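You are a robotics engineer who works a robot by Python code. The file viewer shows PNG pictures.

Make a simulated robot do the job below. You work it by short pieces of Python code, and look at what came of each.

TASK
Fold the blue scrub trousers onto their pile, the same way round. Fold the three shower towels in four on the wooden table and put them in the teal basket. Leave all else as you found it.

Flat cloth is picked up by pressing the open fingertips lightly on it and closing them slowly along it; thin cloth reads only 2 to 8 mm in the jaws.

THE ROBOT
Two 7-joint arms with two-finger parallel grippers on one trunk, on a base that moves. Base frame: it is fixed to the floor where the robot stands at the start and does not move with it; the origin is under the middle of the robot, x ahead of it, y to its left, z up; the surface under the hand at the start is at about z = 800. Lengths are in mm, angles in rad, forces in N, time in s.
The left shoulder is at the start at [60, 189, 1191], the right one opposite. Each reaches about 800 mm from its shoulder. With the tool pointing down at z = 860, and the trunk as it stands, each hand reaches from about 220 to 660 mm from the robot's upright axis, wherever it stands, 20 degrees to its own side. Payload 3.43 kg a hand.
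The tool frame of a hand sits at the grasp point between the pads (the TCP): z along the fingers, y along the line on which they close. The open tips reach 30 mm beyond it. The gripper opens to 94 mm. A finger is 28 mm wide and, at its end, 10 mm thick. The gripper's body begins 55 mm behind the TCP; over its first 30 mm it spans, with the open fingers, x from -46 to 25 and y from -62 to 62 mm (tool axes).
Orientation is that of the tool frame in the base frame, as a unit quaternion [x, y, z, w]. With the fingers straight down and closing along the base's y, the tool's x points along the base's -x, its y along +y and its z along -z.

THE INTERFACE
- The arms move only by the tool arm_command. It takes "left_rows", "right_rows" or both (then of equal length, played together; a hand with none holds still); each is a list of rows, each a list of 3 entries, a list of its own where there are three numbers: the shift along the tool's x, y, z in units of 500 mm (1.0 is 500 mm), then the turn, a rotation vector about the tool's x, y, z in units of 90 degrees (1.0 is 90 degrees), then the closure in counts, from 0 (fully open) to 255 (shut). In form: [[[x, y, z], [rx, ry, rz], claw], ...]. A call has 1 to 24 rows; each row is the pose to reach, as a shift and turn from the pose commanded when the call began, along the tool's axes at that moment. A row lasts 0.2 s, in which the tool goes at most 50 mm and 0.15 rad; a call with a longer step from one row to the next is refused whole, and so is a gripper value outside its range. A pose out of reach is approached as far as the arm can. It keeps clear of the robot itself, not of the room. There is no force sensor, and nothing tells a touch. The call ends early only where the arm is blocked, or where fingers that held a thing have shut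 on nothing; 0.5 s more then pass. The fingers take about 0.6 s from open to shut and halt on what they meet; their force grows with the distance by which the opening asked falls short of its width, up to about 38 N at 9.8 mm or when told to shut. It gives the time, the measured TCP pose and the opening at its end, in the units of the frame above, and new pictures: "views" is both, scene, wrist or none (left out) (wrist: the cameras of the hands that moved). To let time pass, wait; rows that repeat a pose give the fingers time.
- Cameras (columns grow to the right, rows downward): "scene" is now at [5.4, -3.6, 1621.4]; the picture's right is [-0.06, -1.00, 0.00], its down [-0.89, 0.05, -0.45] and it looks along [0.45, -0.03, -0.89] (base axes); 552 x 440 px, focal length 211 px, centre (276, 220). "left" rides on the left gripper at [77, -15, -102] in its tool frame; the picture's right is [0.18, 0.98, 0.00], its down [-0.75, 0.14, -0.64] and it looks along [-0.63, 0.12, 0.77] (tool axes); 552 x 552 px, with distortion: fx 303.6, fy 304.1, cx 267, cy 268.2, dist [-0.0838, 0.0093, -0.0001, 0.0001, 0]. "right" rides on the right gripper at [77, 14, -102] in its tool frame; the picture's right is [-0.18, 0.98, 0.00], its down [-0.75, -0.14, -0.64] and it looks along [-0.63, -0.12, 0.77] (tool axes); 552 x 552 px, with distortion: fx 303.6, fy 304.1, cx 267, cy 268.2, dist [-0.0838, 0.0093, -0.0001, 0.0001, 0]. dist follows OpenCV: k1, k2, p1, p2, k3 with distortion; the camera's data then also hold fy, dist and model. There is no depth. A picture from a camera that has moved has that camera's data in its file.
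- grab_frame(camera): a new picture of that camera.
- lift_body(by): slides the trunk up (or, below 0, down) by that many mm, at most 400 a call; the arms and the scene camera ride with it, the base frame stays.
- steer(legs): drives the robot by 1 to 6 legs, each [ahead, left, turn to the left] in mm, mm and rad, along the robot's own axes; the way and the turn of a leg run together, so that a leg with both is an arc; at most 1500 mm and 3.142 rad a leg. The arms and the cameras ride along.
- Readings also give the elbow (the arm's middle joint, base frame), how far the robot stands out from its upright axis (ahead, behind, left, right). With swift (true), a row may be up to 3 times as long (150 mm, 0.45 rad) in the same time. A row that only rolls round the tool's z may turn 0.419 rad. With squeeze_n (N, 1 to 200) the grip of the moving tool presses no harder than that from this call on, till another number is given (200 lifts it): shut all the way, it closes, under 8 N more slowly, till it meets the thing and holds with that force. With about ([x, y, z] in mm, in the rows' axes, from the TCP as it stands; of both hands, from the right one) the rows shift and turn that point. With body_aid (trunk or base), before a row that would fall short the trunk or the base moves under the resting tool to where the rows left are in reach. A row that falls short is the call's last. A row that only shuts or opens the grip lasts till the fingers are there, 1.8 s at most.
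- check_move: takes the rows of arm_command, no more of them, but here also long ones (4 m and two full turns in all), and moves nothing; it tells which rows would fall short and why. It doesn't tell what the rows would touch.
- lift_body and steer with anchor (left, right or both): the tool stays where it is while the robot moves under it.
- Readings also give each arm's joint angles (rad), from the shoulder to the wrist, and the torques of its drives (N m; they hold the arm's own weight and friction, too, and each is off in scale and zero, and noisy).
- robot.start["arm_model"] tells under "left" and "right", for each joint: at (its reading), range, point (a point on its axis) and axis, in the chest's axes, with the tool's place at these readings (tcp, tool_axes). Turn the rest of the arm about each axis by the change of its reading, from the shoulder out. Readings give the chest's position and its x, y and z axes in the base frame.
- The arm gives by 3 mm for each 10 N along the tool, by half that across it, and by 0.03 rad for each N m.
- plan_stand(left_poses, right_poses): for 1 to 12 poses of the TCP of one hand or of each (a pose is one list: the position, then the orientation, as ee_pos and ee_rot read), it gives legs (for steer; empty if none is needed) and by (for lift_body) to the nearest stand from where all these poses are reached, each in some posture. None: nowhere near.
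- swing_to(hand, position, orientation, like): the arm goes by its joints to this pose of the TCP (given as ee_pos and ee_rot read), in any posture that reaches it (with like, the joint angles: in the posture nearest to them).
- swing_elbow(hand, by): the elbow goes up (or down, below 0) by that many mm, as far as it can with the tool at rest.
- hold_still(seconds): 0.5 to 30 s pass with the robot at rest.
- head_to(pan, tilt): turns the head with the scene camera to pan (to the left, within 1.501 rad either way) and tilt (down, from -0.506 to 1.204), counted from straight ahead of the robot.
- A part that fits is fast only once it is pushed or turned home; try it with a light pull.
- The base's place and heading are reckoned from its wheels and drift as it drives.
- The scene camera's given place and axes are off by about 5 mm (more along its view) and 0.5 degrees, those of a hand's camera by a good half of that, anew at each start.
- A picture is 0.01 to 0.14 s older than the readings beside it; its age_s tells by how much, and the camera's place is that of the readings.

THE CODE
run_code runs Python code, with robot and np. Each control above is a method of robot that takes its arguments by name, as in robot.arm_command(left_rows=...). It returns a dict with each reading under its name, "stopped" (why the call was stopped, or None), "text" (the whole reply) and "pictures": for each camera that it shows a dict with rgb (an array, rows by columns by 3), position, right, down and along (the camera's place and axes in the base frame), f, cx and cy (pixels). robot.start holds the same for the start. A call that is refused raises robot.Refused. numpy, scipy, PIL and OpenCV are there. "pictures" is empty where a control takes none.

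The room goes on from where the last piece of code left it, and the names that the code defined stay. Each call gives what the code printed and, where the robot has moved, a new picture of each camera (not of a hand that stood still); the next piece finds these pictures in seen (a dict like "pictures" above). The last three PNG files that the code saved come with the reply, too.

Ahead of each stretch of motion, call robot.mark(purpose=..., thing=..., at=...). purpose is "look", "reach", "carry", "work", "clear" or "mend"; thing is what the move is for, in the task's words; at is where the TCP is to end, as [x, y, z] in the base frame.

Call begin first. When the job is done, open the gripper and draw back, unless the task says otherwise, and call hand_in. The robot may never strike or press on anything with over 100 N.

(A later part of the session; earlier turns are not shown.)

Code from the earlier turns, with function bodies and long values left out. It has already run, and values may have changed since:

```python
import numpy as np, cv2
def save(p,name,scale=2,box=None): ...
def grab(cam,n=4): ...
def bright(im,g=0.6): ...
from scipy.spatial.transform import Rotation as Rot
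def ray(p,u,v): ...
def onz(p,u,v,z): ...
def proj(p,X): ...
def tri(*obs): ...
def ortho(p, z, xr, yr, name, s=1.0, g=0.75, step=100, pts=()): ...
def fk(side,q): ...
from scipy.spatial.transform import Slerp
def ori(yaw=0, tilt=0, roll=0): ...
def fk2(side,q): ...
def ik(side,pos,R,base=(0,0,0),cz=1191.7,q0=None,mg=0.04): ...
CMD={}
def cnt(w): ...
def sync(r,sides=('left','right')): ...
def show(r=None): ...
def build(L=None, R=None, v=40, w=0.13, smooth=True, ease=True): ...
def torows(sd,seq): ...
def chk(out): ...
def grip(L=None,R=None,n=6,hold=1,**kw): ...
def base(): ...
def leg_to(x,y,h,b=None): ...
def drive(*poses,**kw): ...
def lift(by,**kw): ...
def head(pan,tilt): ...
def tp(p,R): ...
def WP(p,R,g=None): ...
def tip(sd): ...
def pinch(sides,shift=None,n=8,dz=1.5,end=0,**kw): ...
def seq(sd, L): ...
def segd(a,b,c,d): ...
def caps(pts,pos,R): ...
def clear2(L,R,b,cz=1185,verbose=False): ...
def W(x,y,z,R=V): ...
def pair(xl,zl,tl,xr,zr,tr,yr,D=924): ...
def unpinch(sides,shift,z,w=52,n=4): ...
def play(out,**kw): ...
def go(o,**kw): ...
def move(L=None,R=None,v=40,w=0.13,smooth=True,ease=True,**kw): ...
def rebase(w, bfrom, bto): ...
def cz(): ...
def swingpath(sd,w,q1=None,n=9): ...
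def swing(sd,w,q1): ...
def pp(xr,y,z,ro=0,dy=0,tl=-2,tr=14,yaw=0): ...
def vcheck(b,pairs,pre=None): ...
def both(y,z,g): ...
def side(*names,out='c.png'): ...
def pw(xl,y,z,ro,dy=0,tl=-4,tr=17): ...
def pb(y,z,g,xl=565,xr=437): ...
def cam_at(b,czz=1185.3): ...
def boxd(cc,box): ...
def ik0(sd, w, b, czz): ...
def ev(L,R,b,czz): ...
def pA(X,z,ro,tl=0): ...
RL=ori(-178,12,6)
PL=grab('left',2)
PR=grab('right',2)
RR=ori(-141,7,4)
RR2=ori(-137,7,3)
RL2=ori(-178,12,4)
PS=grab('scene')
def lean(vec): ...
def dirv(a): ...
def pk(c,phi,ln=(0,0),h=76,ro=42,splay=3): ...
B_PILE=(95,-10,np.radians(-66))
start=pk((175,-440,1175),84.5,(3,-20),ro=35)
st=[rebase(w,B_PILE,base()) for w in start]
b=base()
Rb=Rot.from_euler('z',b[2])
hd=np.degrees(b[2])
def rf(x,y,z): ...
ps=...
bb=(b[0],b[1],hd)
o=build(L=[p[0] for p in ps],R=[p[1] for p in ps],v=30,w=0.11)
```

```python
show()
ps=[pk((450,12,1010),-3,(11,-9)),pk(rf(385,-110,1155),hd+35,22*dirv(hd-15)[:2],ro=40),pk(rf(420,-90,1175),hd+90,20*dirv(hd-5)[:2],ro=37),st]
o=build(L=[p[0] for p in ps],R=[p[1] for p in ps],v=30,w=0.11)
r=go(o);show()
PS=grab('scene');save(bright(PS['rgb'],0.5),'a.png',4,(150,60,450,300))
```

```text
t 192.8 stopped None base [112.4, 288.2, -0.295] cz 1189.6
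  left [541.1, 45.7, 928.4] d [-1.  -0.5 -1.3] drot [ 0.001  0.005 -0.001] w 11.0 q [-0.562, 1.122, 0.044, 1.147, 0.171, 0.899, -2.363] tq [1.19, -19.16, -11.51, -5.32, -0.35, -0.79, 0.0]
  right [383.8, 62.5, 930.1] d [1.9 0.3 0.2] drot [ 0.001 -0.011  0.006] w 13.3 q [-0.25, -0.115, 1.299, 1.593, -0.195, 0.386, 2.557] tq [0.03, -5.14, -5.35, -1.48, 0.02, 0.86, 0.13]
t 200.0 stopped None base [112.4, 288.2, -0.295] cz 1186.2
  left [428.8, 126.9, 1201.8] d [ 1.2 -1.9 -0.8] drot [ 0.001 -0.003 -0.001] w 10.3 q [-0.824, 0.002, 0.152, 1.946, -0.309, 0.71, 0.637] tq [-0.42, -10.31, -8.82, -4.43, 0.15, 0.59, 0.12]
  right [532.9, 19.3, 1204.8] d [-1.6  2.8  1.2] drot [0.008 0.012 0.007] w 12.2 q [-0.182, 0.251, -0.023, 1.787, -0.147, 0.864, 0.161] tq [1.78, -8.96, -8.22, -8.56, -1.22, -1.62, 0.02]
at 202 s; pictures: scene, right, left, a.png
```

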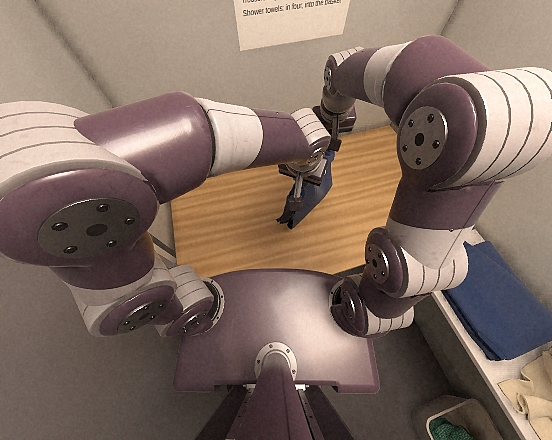

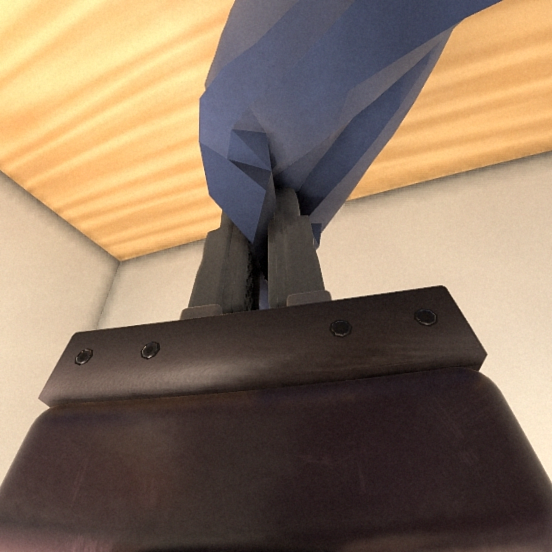

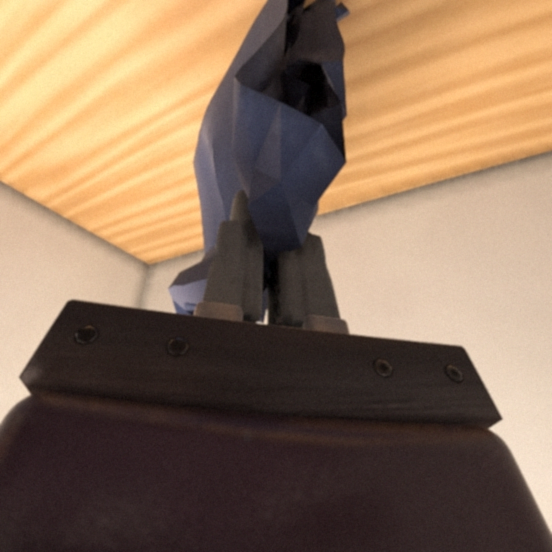

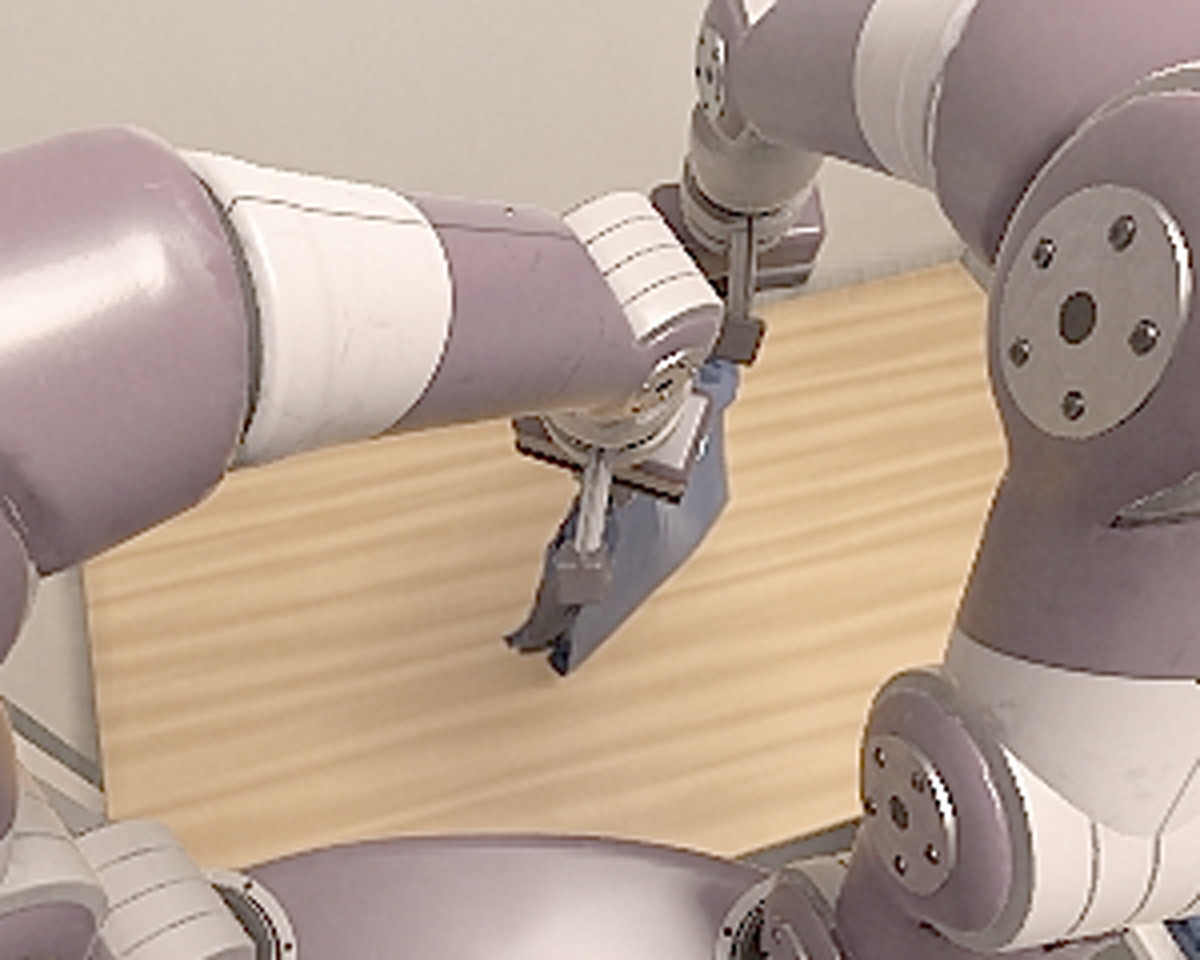

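```python
r=drive(B_PILE);show()
PS=grab('scene');ortho(PS,835,(-300,400),(-700,-200),'a.png',1.6,step=50,g=0.55)
```

```text
t 204.6 stopped None base [95.5, -10.0, -1.138] cz 1186.4
  left [183.0, -352.7, 1201.8] d [0. 0. 0.] drot [0. 0. 0.] w 10.1 q [-0.824, 0.002, 0.152, 1.946, -0.309, 0.71, 0.644] tq [-0.89, -9.59, -8.66, -4.45, -0.09, 0.58, -0.02]
  right [171.1, -502.5, 1204.8] d [0. 0. 0.] drot [0. 0. 0.] w 12.1 q [-0.18, 0.251, -0.023, 1.787, -0.145, 0.864, 0.152] tq [2.32, -9.31, -8.27, -8.31, -0.92, -1.59, 0.16]
at 206 s; pictures: scene, right, left, a.png
```

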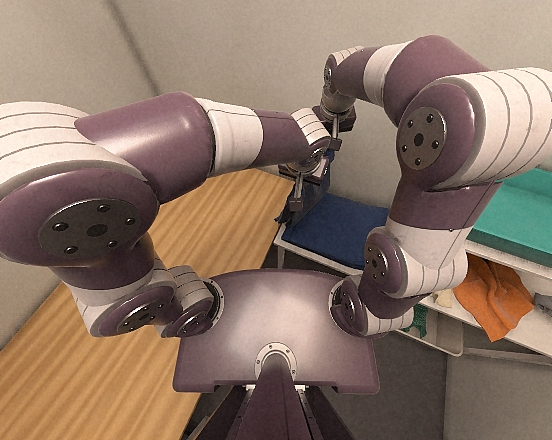

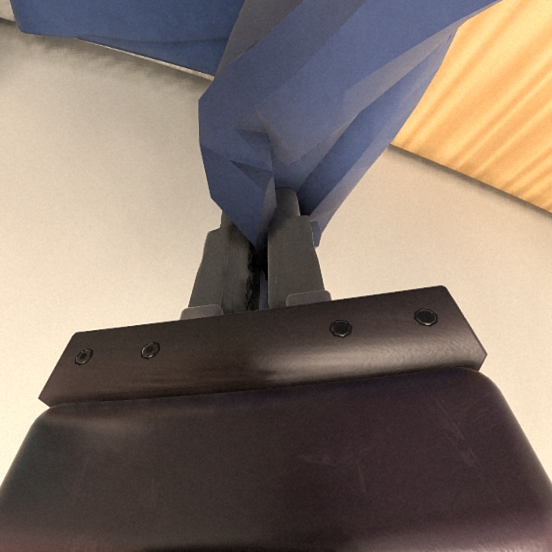

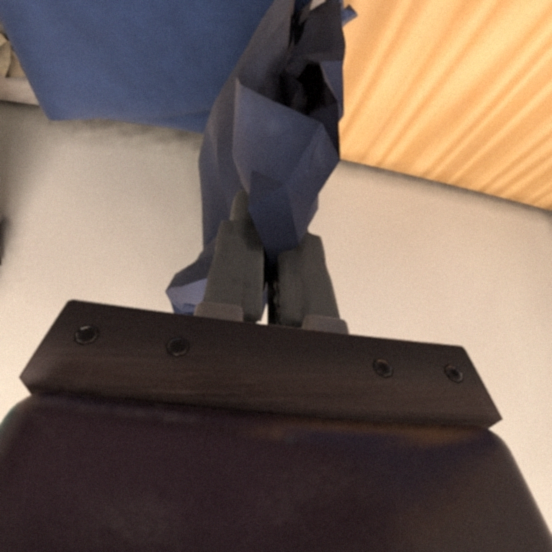

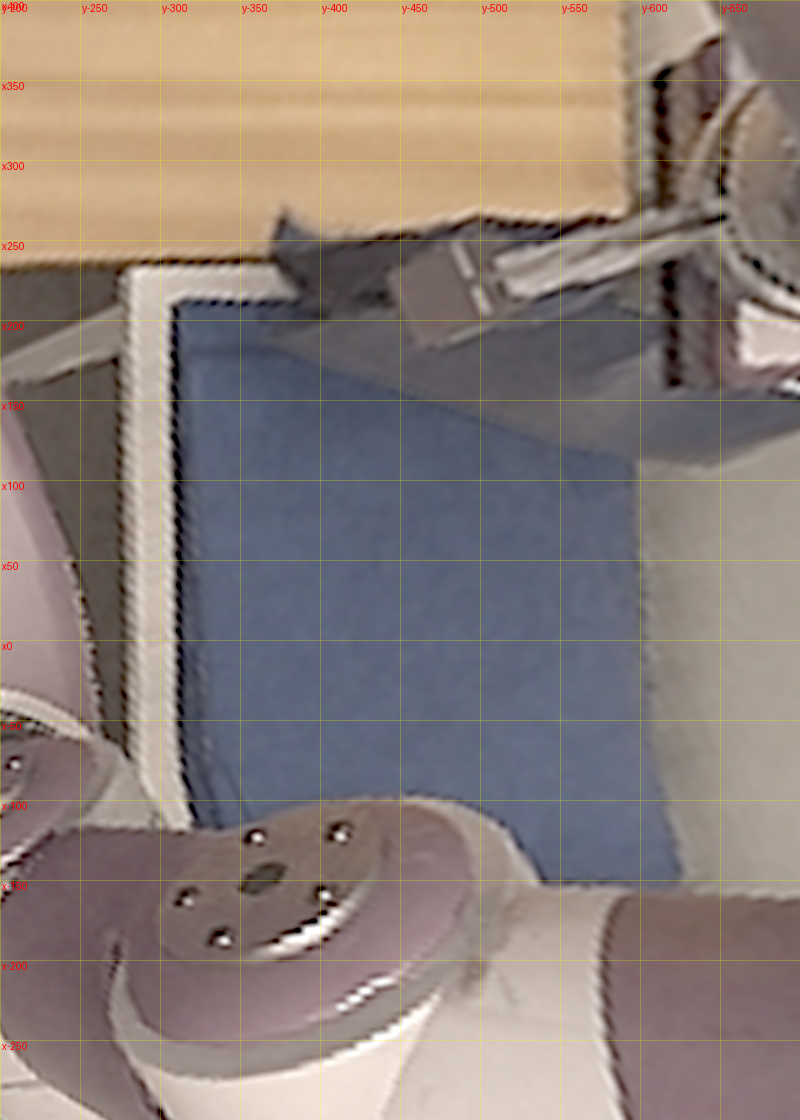

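```python
PL=grab('left',3);PR=grab('right',3)
print('pile far corner',tri((PL,51,120),(PR,21,35)))
print('table edge',onz(PL,340,160,800).round(),onz(PL,540,205,800).round(),onz(PR,392,146,800).round(),onz(PR,545,210,800).round())
print('pile wall edge',[onz(PL,*a,835).round() for a in[(51,120),(130,124),(200,133)]])
print('hang bottom',tri((PL,348,14),(PS,276,220)))
save(bright(PS['rgb'],0.5),'a.png',8,(255,150,395,280))
```

```text
pile far corner (array([-144.6, -642.7,  831.1]), [0.4, 0.4])
table edge [ 380. -631.  800.] [ 893. -611.  800.] [ 438. -625.  800.] [ 857. -610.  800.]
pile wall edge [array([-141., -639.,  835.]), array([  -5., -618.,  835.]), array([ 112., -609.,  835.])]
hang bottom (array([ 272.3, -386.4,  820.3]), [7.4, 7.4])
at 206 s; pictures: a.png
```

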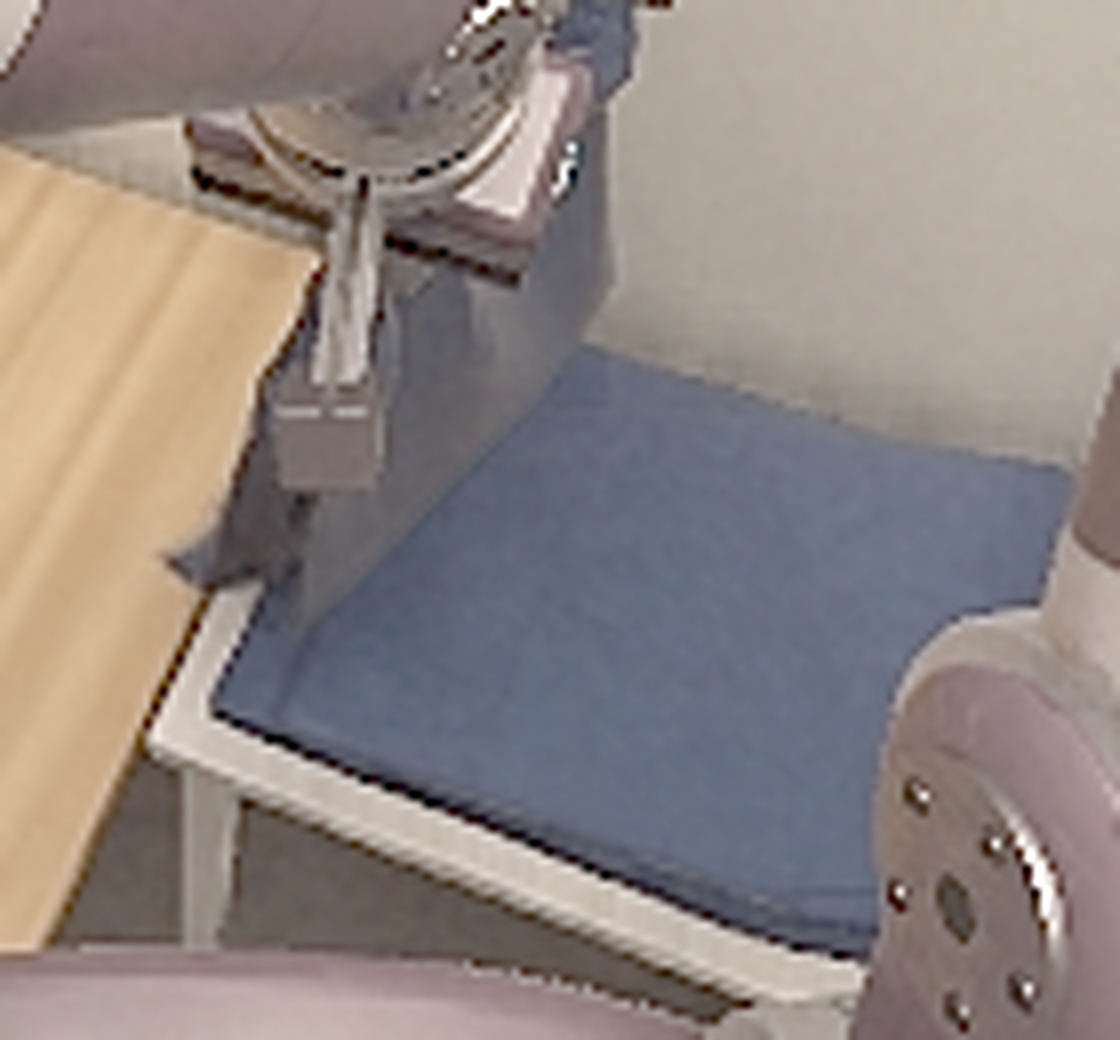

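```python
robot.mark(purpose="carry",thing="blue scrub trousers (onto their pile)",at=[-75,-397,885])
def pq(c,ln): return pk(c,86.5,ln,h=73.5,ro=39,splay=2)
ps=[pq((228,-455,1160),(8,-23)),pq((195,-460,1095),(2,-20)),pq((100,-464,1000),(-9,-14)),pq((0,-467,910),(-20,-10)),pq((-45,-469,878),(-24,-8))]
o=build(L=[p[0] for p in ps],R=[p[1] for p in ps],v=26,w=0.1)
r=go(o);show()
PS=grab('scene');ortho(PS,845,(-300,400),(-700,-200),'a.png',1.6,step=50,g=0.55)
```

```text
t 210.2 stopped None base [95.5, -10.1, -1.138] cz 1186.5
  left [-27.4, -390.4, 905.6] d [0.9 0.2 0.7] drot [-0.003 -0.006  0.005] w 10.1 q [-1.0, 0.714, 0.67, 1.203, 0.972, 0.3, -0.258] tq [-1.16, -15.64, -9.81, -3.91, 0.3, 0.58, -0.02]
  right [-36.6, -539.0, 906.4] d [0.8 0.3 1.1] drot [-0.    -0.004  0.001] w 12.1 q [0.175, 0.747, 0.391, 1.674, -0.946, 0.534, 0.508] tq [0.59, -13.3, -7.37, -3.72, -0.51, 0.54, 0.09]
at 213 s; pictures: scene, right, left, a.png
```

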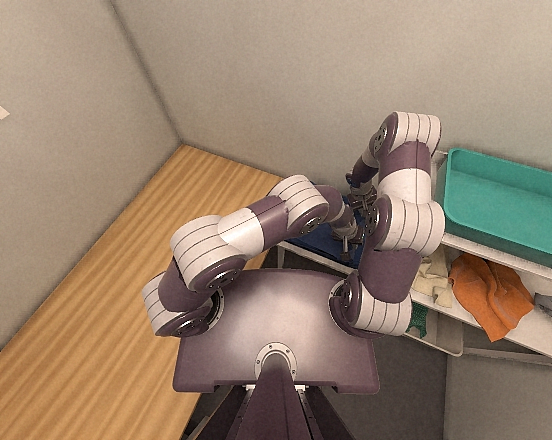

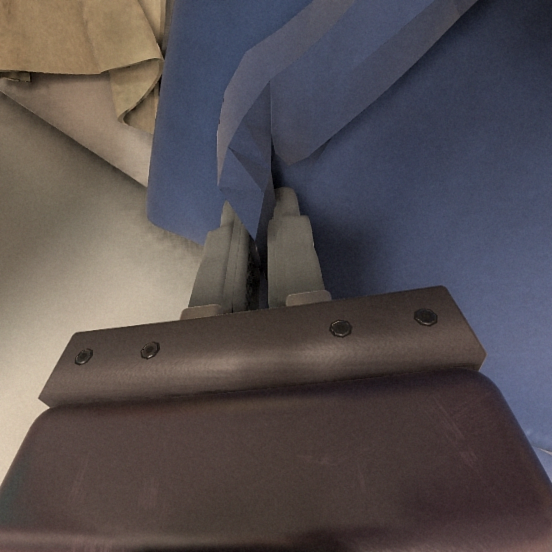

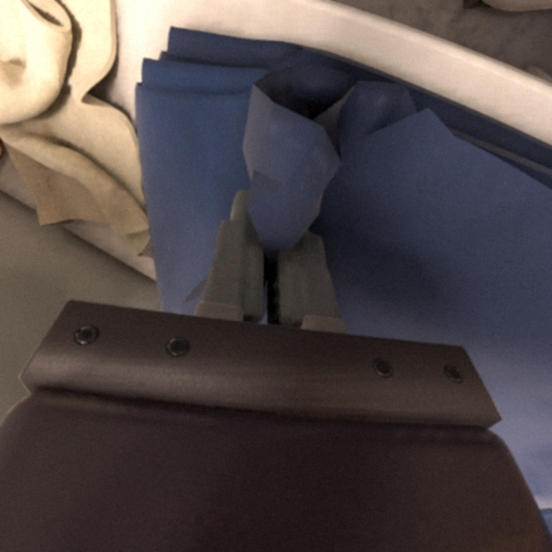

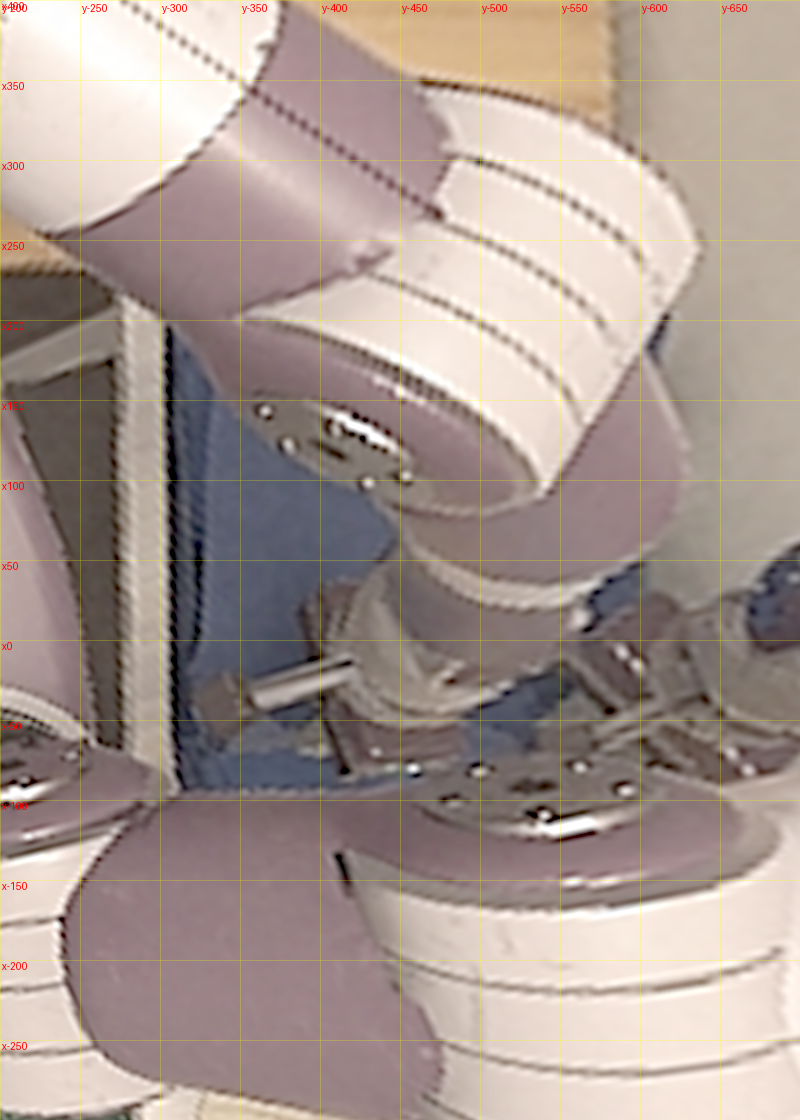

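```python
PL=grab('left',3);PR=grab('right',3)
ortho(PL,845,(-220,320),(-700,-260),'t1.png',1.5,step=50,g=0.5);ortho(PR,845,(-220,320),(-700,-260),'t2.png',1.5,step=50,g=0.5);side('t1.png','t2.png')
```

```text
at 214 s; pictures: c.png
```

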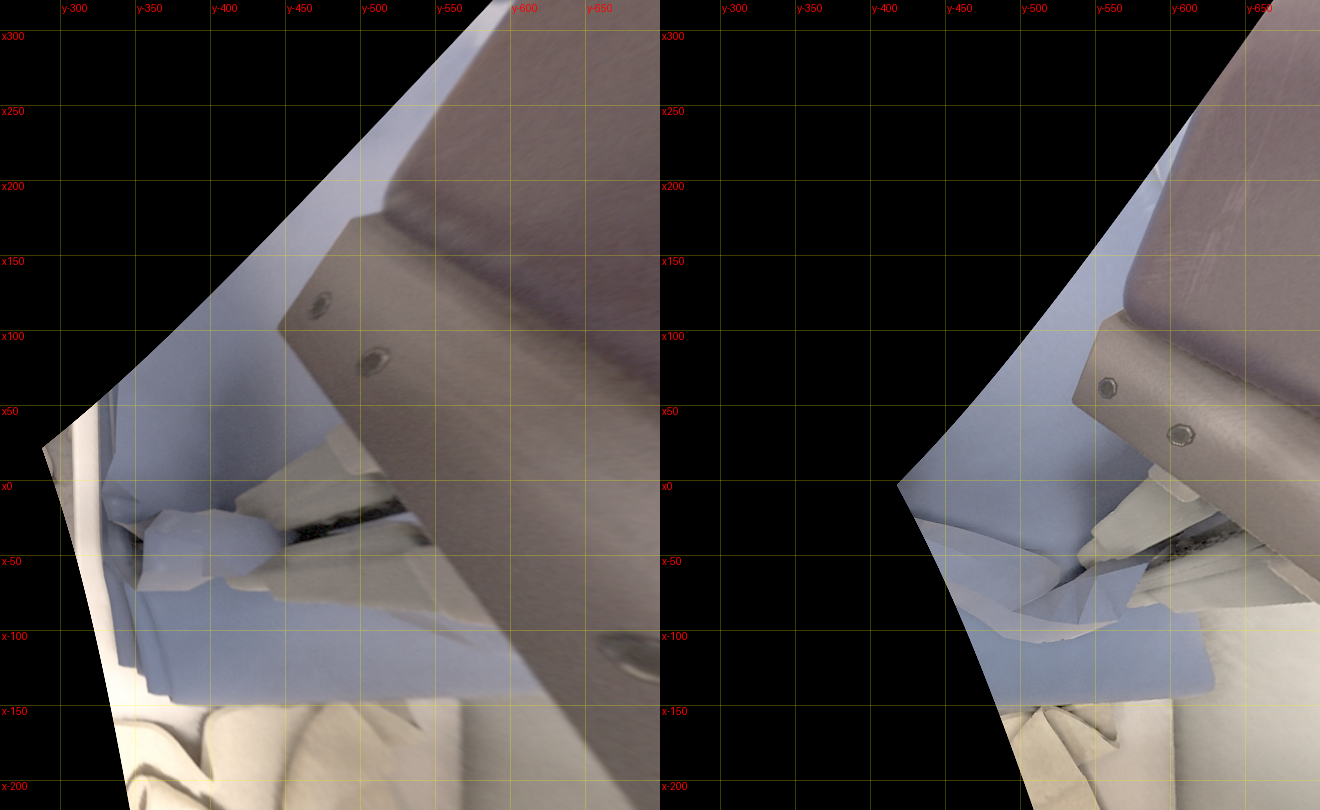

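```python
ps=[pq((-75,-470,864),(-26,-7)),pq((-97,-470,856),(-27,-6))]
r=move(L=[p[0] for p in ps],R=[p[1] for p in ps],v=18,w=0.1);show()
robot.mark(purpose="clear",thing="blue scrub trousers (on their pile)",at=[-20,-390,980])
o={}
for sd in('left','right'):
    R_=CMD[sd][1];t0=tip(sd);yv=R_.apply([0,1,0]);yv=yv if yv[0]<0 else -yv
    o[sd]=[WP(t0+yv*7,R_,26),WP(t0+yv*14,R_,40),WP(t0+yv*14+[-12,0,0],R_,40),WP(t0+yv*14+[-26,0,0],R_,40),WP(t0+yv*14+[-26,2,22],R_,42),WP(t0+yv*14+[-5,6,55],R_,44),WP(t0+yv*14+[28,10,80],R_,46),WP(t0+yv*14+[60,14,95],R_,46)]
r=go(o);show()
PL=grab('left',3);PR=grab('right',3)
ortho(PL,850,(-220,320),(-700,-260),'t1.png',1.5,step=50,g=0.5);ortho(PR,850,(-220,320),(-700,-260),'t2.png',1.5,step=50,g=0.5);side('t1.png','t2.png')
```

```text
t 215.3 stopped None base [95.8, -10.1, -1.138] cz 1187.0
  left [-73.2, -393.6, 892.7] d [ 5.7 -1.  10.3] drot [-0.015 -0.006  0.003] w 10.4 q [-1.058, 0.887, 0.559, 1.08, 0.944, 0.347, -0.159] tq [-5.39, -8.27, -3.93, -0.66, 0.39, 1.49, 0.13]
  right [-79.6, -541.7, 893.8] d [ 8.3 -0.4 11.1] drot [-0.014 -0.026  0.007] w 12.1 q [0.283, 0.787, 0.412, 1.634, -1.033, 0.529, 0.487] tq [5.74, -3.55, -0.73, -0.22, -0.6, 1.3, 0.01]
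t 218.9 stopped None base [95.5, -10.1, -1.138] cz 1186.4
  left [-30.4, -379.1, 984.2] d [0.9 0.  0.3] drot [-0.004 -0.001 -0.005] w 46.4 q [-0.988, 0.538, 0.59, 1.365, 0.899, 0.41, -0.169] tq [0.08, -14.93, -10.04, -3.91, 0.15, -0.06, -0.01]
  right [-38.0, -535.3, 983.2] d [-0.  -0.  -0.2] drot [-0.002 -0.     0.   ] w 46.3 q [0.154, 0.597, 0.307, 1.751, -0.773, 0.709, 0.309] tq [0.47, -11.81, -7.34, -3.91, -0.25, 0.26, 0.06]
at 219 s; pictures: scene, right, left, c.png
```

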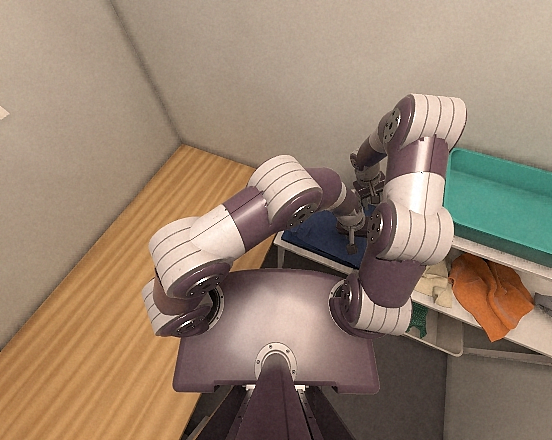

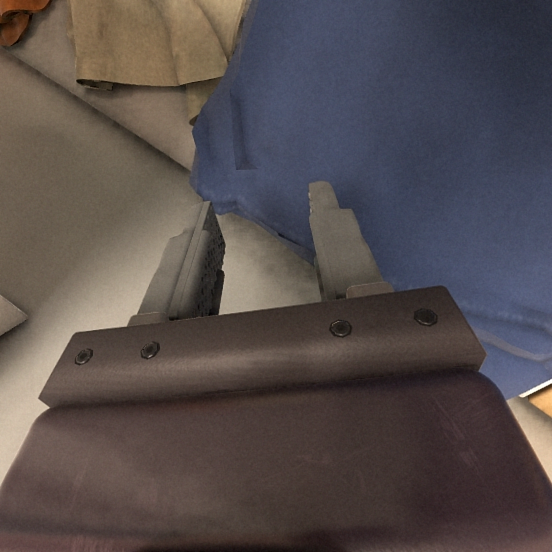

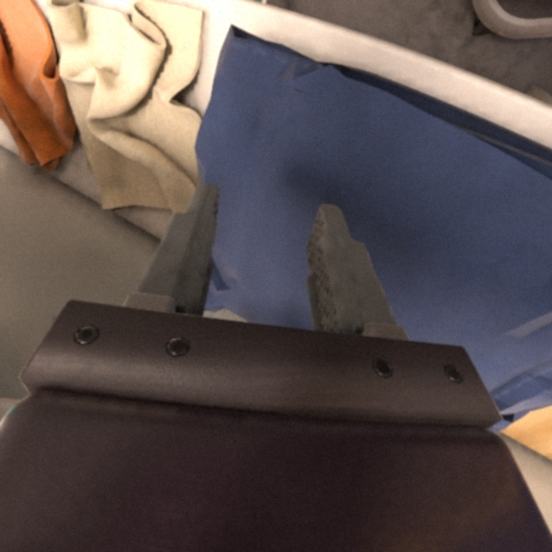

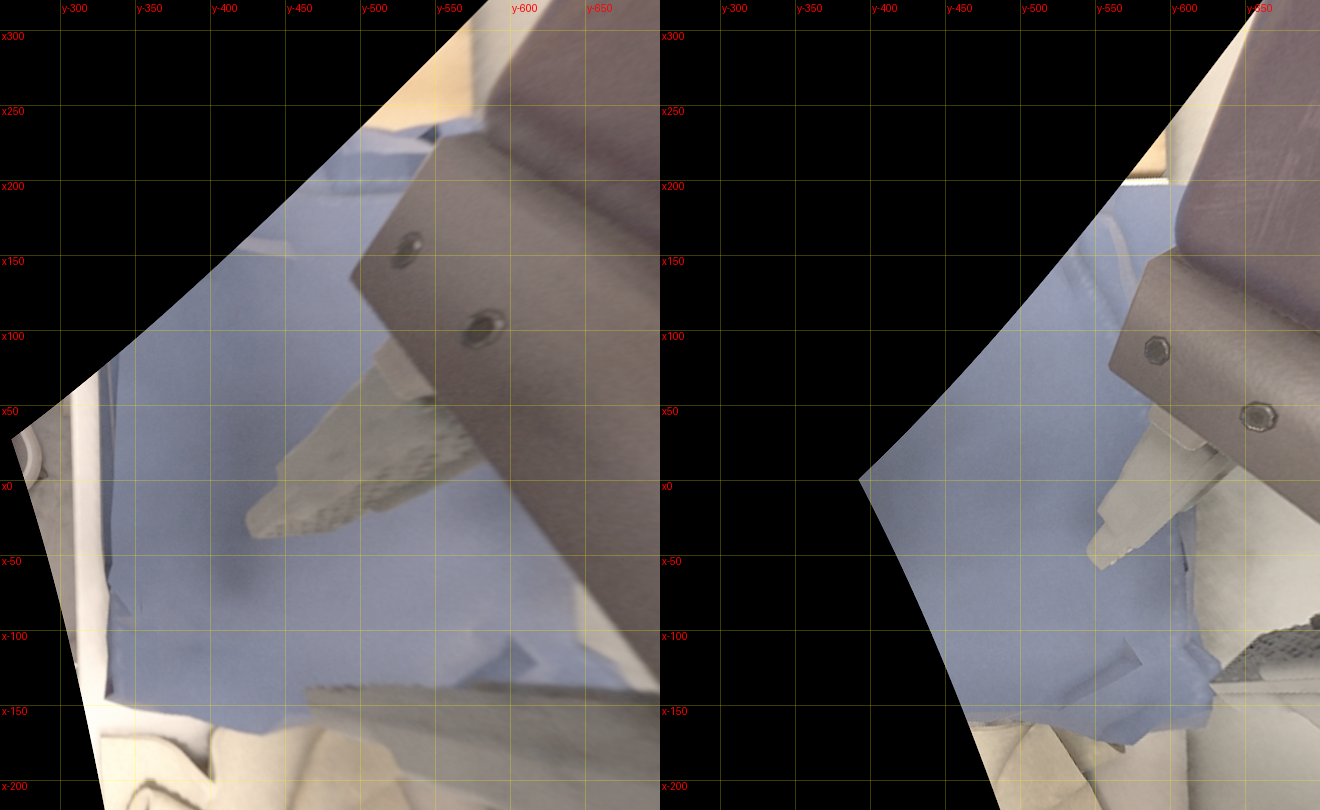

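```python
save(PL,'a.png',4,(0,0,260,260))
ortho(PL,810,(-560,-100),(-680,-260),'b.png',2.2,step=50,g=0.9)
```

```text
at 219 s; pictures: a.png, b.png
```

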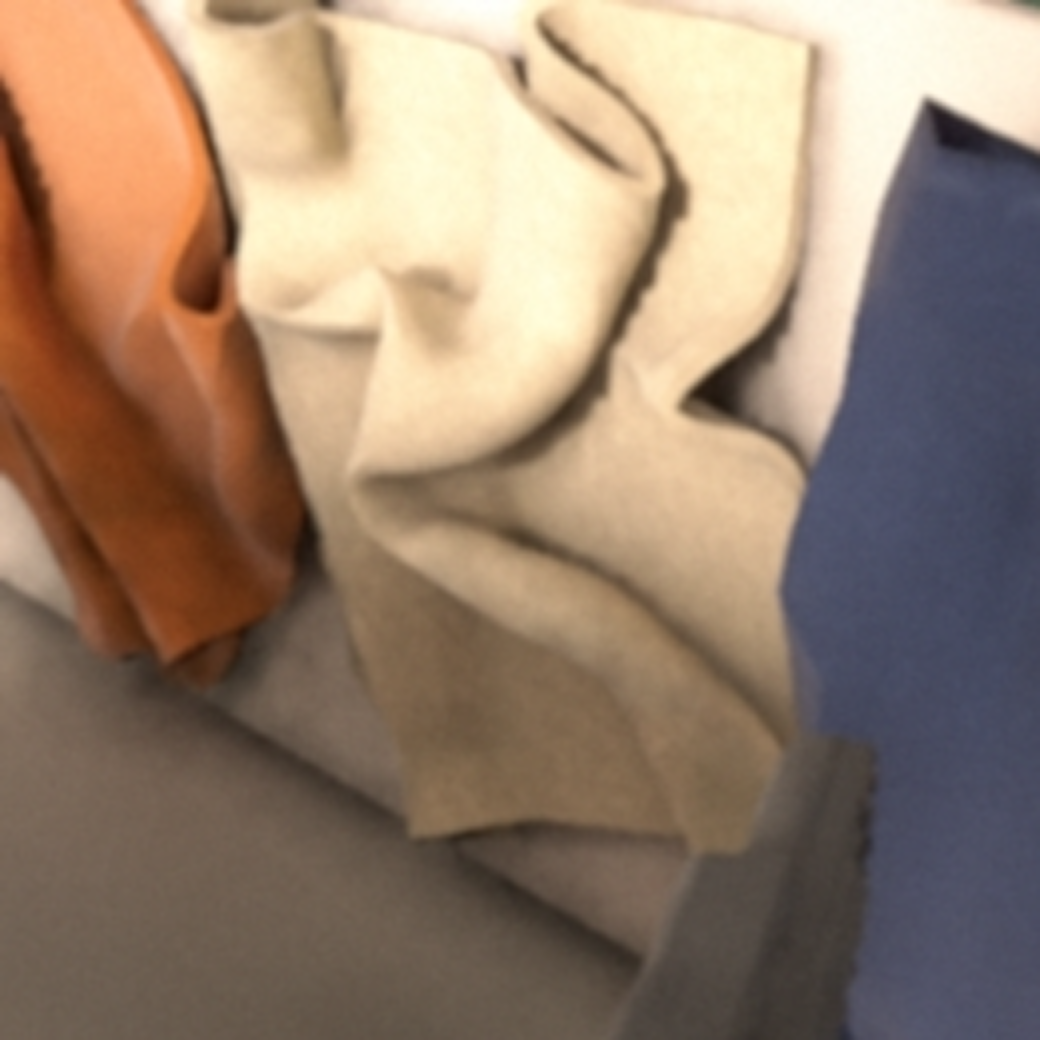

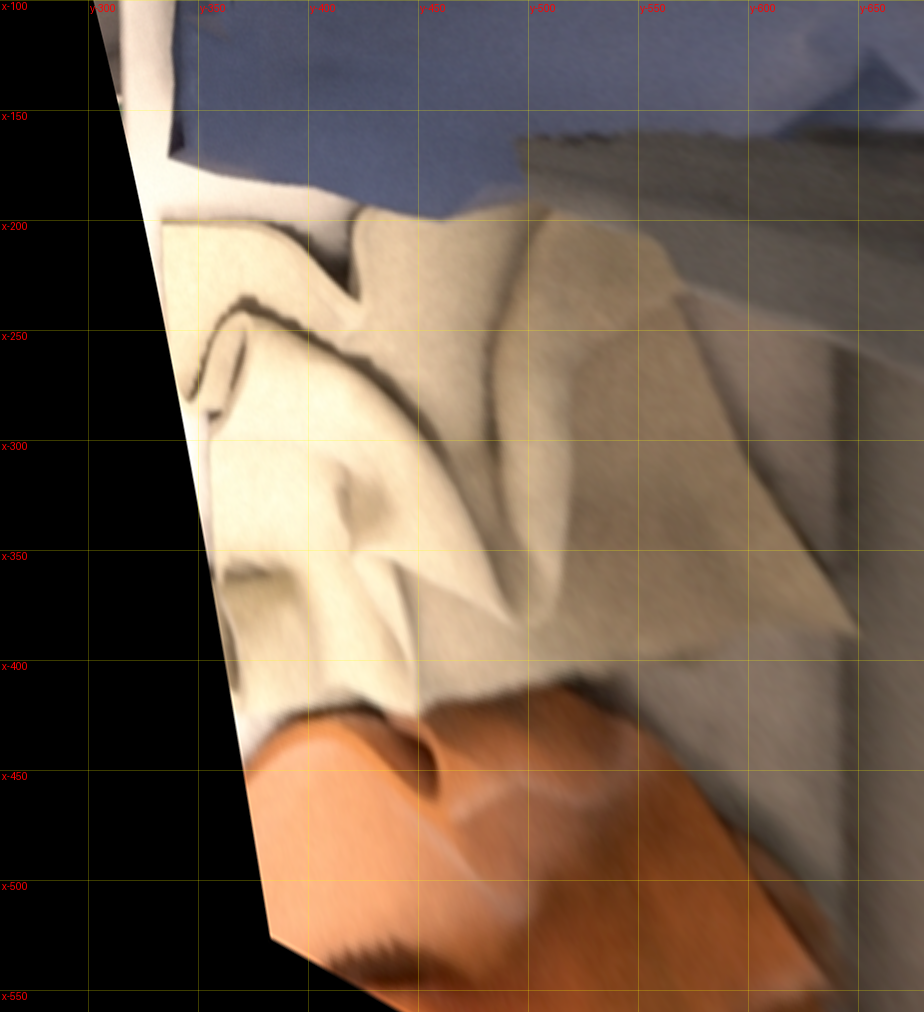

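```python
robot.mark(purpose="reach",thing="cream shower towel",at=[-215,-340,835])
b=base();Rb=Rot.from_euler('z',b[2]);hd=np.degrees(b[2])
def rf(x,y,z):
    b=base();return Rot.from_euler('z',b[2]).apply([x,y,z])+[b[0],b[1],0]
def ro_(yaw=0,tilt=0,roll=0): return ori(np.degrees(base()[2])+yaw,tilt,roll)
r=move(L=[WP(rf(385,-60,975),ro_(-10,12,-12),44),WP(rf(400,105,930),ro_(0,18),44)],R=[WP(rf(470,-250,975),ro_(8,12,-12),44),WP(rf(400,-105,930),ro_(0,18),44)],v=40);show()
PS=grab('scene');ortho(PS,855,(-300,400),(-700,-200),'a.png',1.6,step=50,g=0.55)
r=drive((10,105,np.radians(-80)),(-310,95,np.radians(-90)));show()
PS=grab('scene');ortho(PS,810,(-1000,300),(-700,-200),'b.png',1.1,g=0.8)
PL=grab('left',2);PR=grab('right',2)
ortho(PL,806,(-480,-120),(-560,-260),'t1.png',2.2,step=50,g=1.2);ortho(PR,806,(-560,-200),(-560,-260),'t2.png',2.2,step=50,g=1.2);side('t1.png','t2.png')
```

```text
t 222.0 stopped None base [95.5, -10.1, -1.138] cz 1186.2
  left [356.1, -320.3, 957.7] d [ 1.4  0.5 -0.8] drot [-0.003  0.002  0.001] w 43.6 q [-0.291, -0.11, 1.197, 1.642, -0.693, 0.138, 0.972] tq [-0.29, -8.68, -9.06, -3.11, -0.14, -0.17, -0.03]
  right [164.1, -408.6, 958.9] d [0.  0.2 0.4] drot [-0.     0.003  0.003] w 43.2 q [-0.309, -0.054, 1.119, 1.689, -0.826, 0.127, 1.11] tq [0.69, -6.9, -7.95, -3.63, -0.01, -0.3, 0.04]
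t 225.5 stopped None base [-305.9, 96.0, -1.567] cz 1186.3
  left [-196.8, -295.3, 958.4] d [0. 0. 0.] drot [0. 0. 0.] w 43.6 q [-0.293, -0.108, 1.196, 1.642, -0.691, 0.14, 0.972] tq [-0.25, -8.63, -8.93, -2.77, -0.16, -0.19, -0.02]
  right [-407.7, -295.7, 958.8] d [0. 0. 0.] drot [0. 0. 0.] w 43.2 q [-0.309, -0.054, 1.119, 1.689, -0.826, 0.127, 1.11] tq [0.5, -7.33, -7.83, -3.77, -0.06, -0.36, 0.07]
at 225 s; pictures: scene, right, left, a.png, b.png, c.png
```

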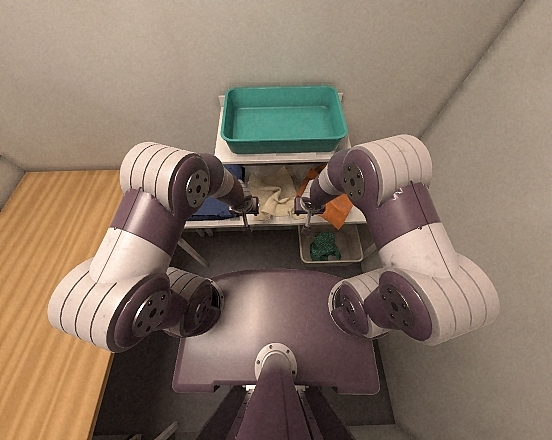

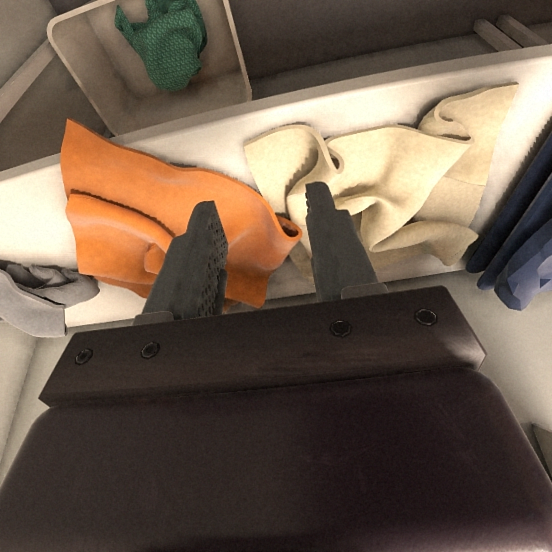

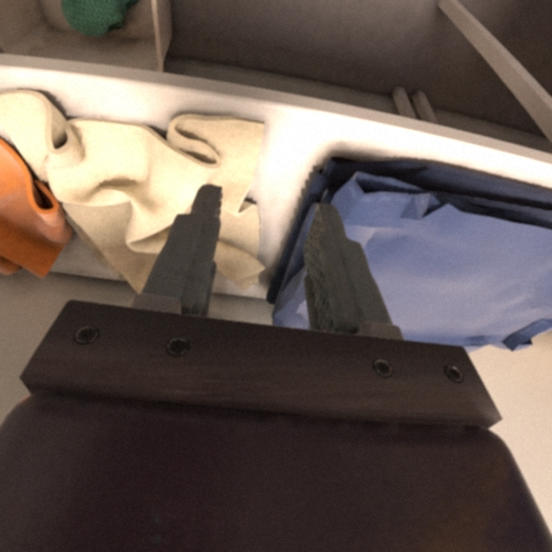

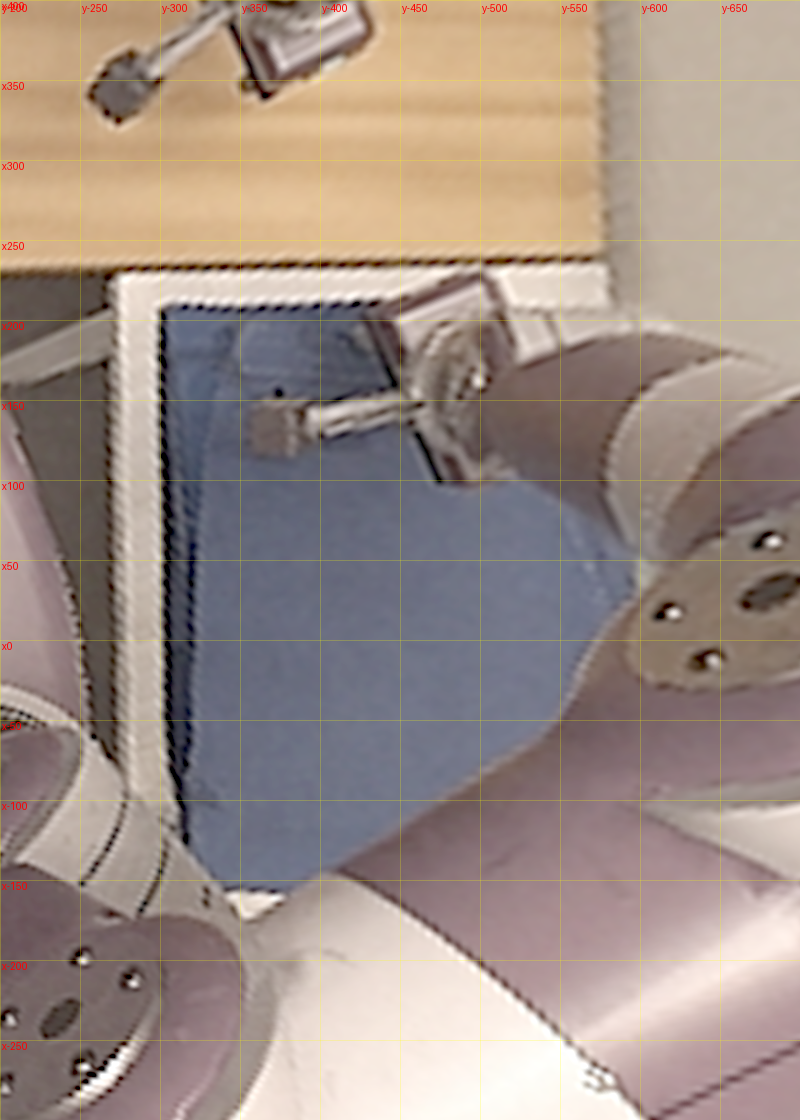

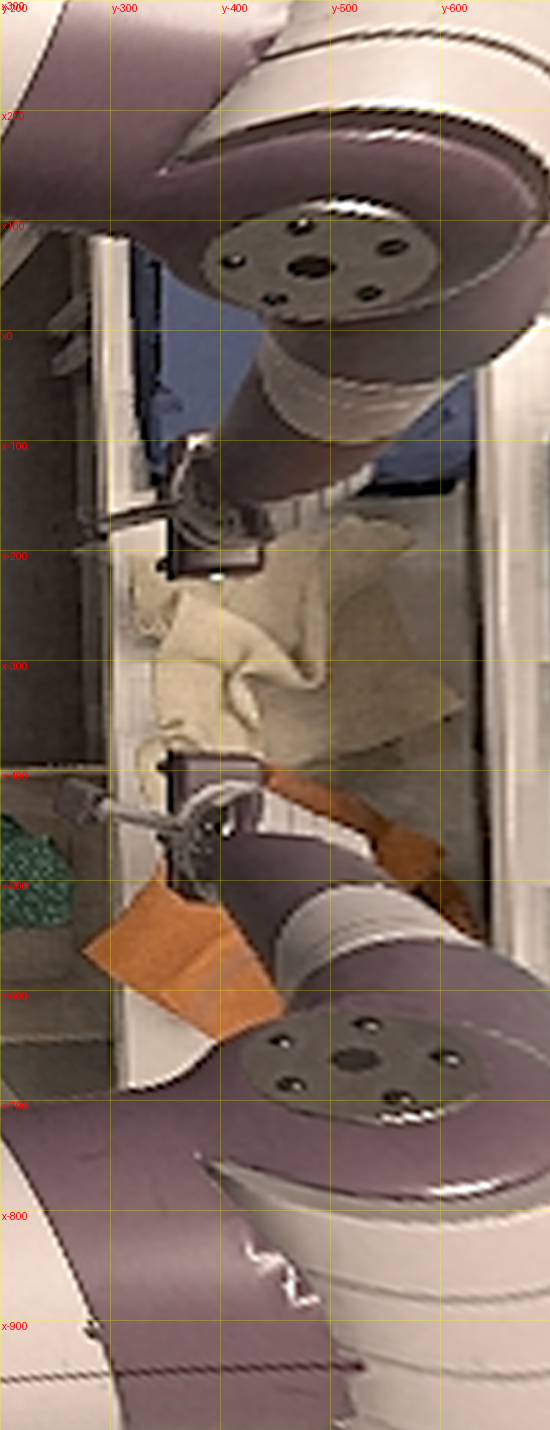

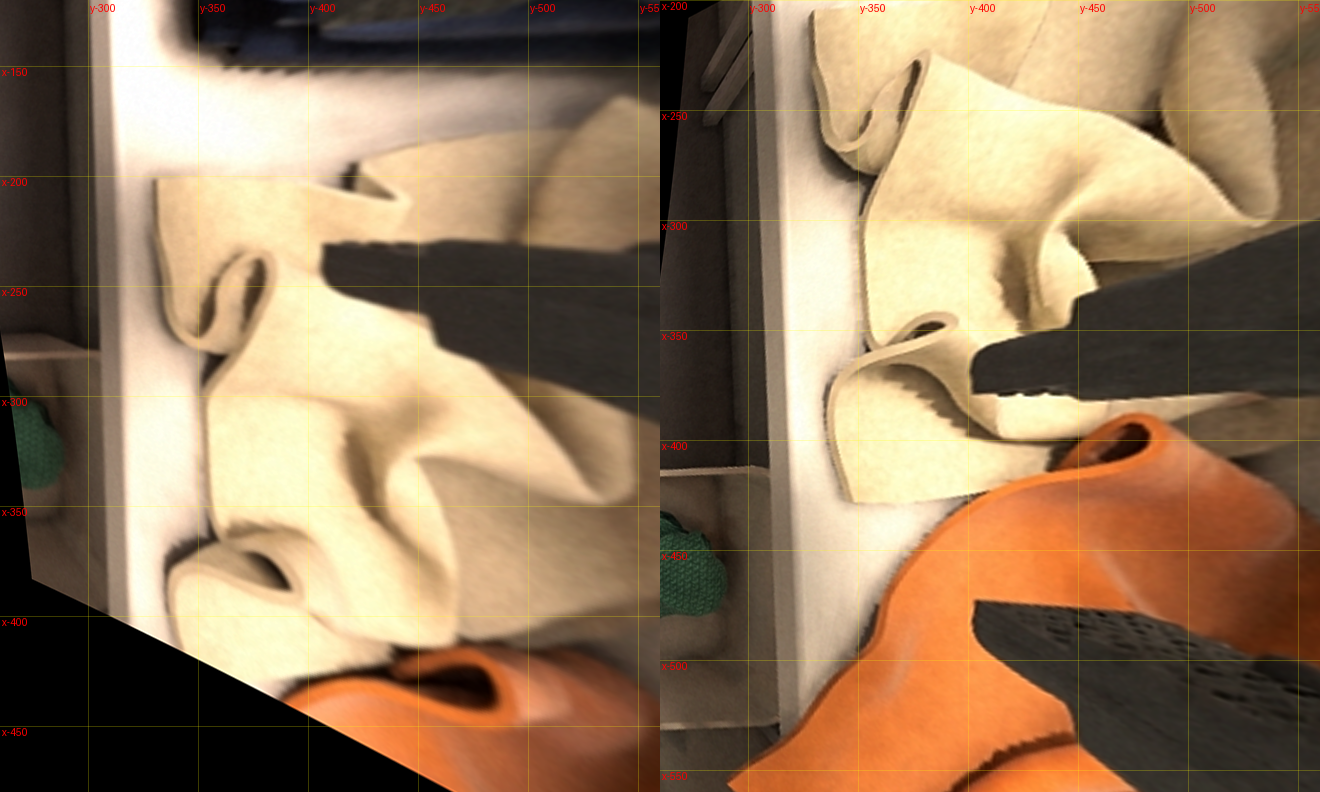

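```python
print(tri((PL,265,122),(PR,518,86)))
print('shelf',[onz(PS,*a,1120).round() for a in[(215,162),(330,158)]],'basket rim',[onz(PS,*a,1200).round() for a in[(220,140),(348,135),(224,89),(338,87)]])
RL=ro_(-10,20);RR=ro_(10,20)
r=move(L=[WP((-226,-346,845),RL,42),WP((-229,-350,803.5),RL,42)],R=[WP((-402,-357,845),RR,38),WP((-400,-361,803.5),RR,38)],v=28);show()
```

```text
(array([-200.4, -333.4,  801.4]), [0.9, 0.9])
shelf [array([-117., -361., 1120.]), array([-472., -378., 1120.])] basket rim [array([-151., -367., 1200.]), array([-505., -387., 1200.]), array([-136., -597., 1200.]), array([-506., -608., 1200.])]
t 227.3 stopped None base [-306.0, 96.0, -1.567] cz 1186.5
  left [-227.6, -340.1, 836.4] d [-0.3 -0.2  4.7] drot [-0.002 -0.004  0.   ] w 42.3 q [-0.318, 0.276, 1.557, 0.915, -0.857, 0.072, 0.991] tq [0.22, -6.22, -5.11, -0.4, -0.04, 0.11, -0.06]
  right [-401.1, -350.9, 835.7] d [0.7 0.  4. ] drot [-0.005 -0.004 -0.002] w 37.1 q [-0.244, 0.325, 1.475, 0.976, -0.962, 0.026, 1.028] tq [0.72, -5.64, -4.17, -2.36, -0.04, 0.02, 0.07]
at 227 s; pictures: scene, right, left
```

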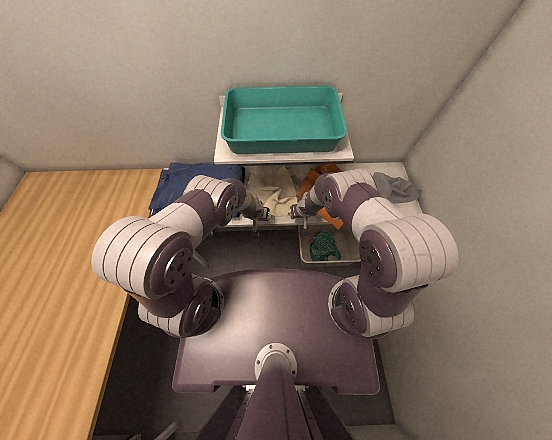

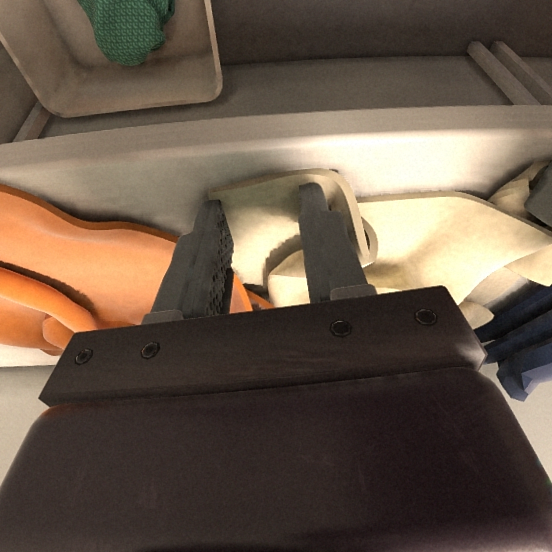

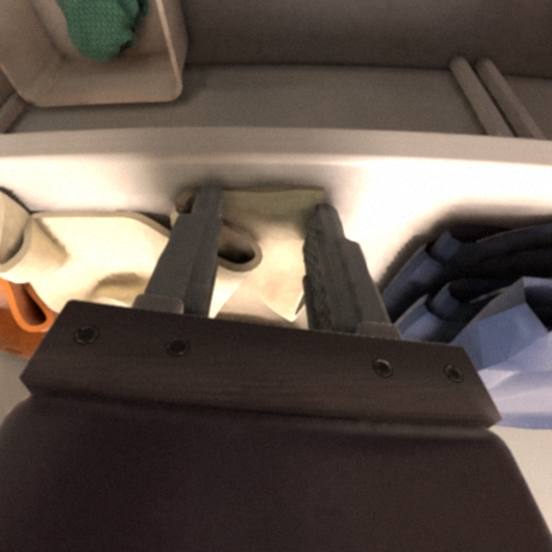

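```python
r=pinch(('left','right'),None,n=6,dz=1.5);show()
robot.mark(purpose="carry",thing="cream shower towel",at=[450,190,1200])
r=move(L=[WP((-205,-315,880),ro_(-6,15))],R=[WP((-425,-320,880),ro_(6,15))],v=28);show()
```

```text
t 239.2 stopped None base [-306.1, 95.9, -1.567] cz 1186.3
  left [-227.1, -340.2, 836.3] d [ 0.2 -0.3  3.1] drot [-0.006  0.003 -0.004] w 8.1 q [-0.312, 0.271, 1.559, 0.922, -0.857, 0.061, 0.984] tq [0.08, -7.54, -5.56, -1.2, -0.09, 0.03, -0.02]
  right [-400.8, -351.2, 835.9] d [ 1.  -0.3  2.7] drot [ 0.001 -0.003 -0.002] w 6.7 q [-0.244, 0.333, 1.449, 0.997, -0.951, 0.024, 1.018] tq [0.14, -6.82, -4.67, -2.14, 0.02, -0.14, 0.09]
t 240.5 stopped None base [-306.0, 96.0, -1.567] cz 1186.3
  left [-204.2, -307.6, 909.2] d [ 0.  -0.3  0.2] drot [-0.001 -0.004 -0.003] w 4.0 q [-0.283, 0.143, 1.148, 1.534, -0.703, 0.077, 0.873] tq [-0.17, -9.92, -9.01, -2.7, -0.02, -0.14, 0.05]
  right [-425.6, -312.2, 909.1] d [0.2 0.1 0.1] drot [ 0.005 -0.001  0.003] w 3.8 q [-0.204, 0.209, 1.042, 1.614, -0.878, 0.028, 0.967] tq [0.09, -9.61, -7.37, -3.45, 0.09, -0.23, 0.18]
at 241 s; pictures: scene, right, left
```

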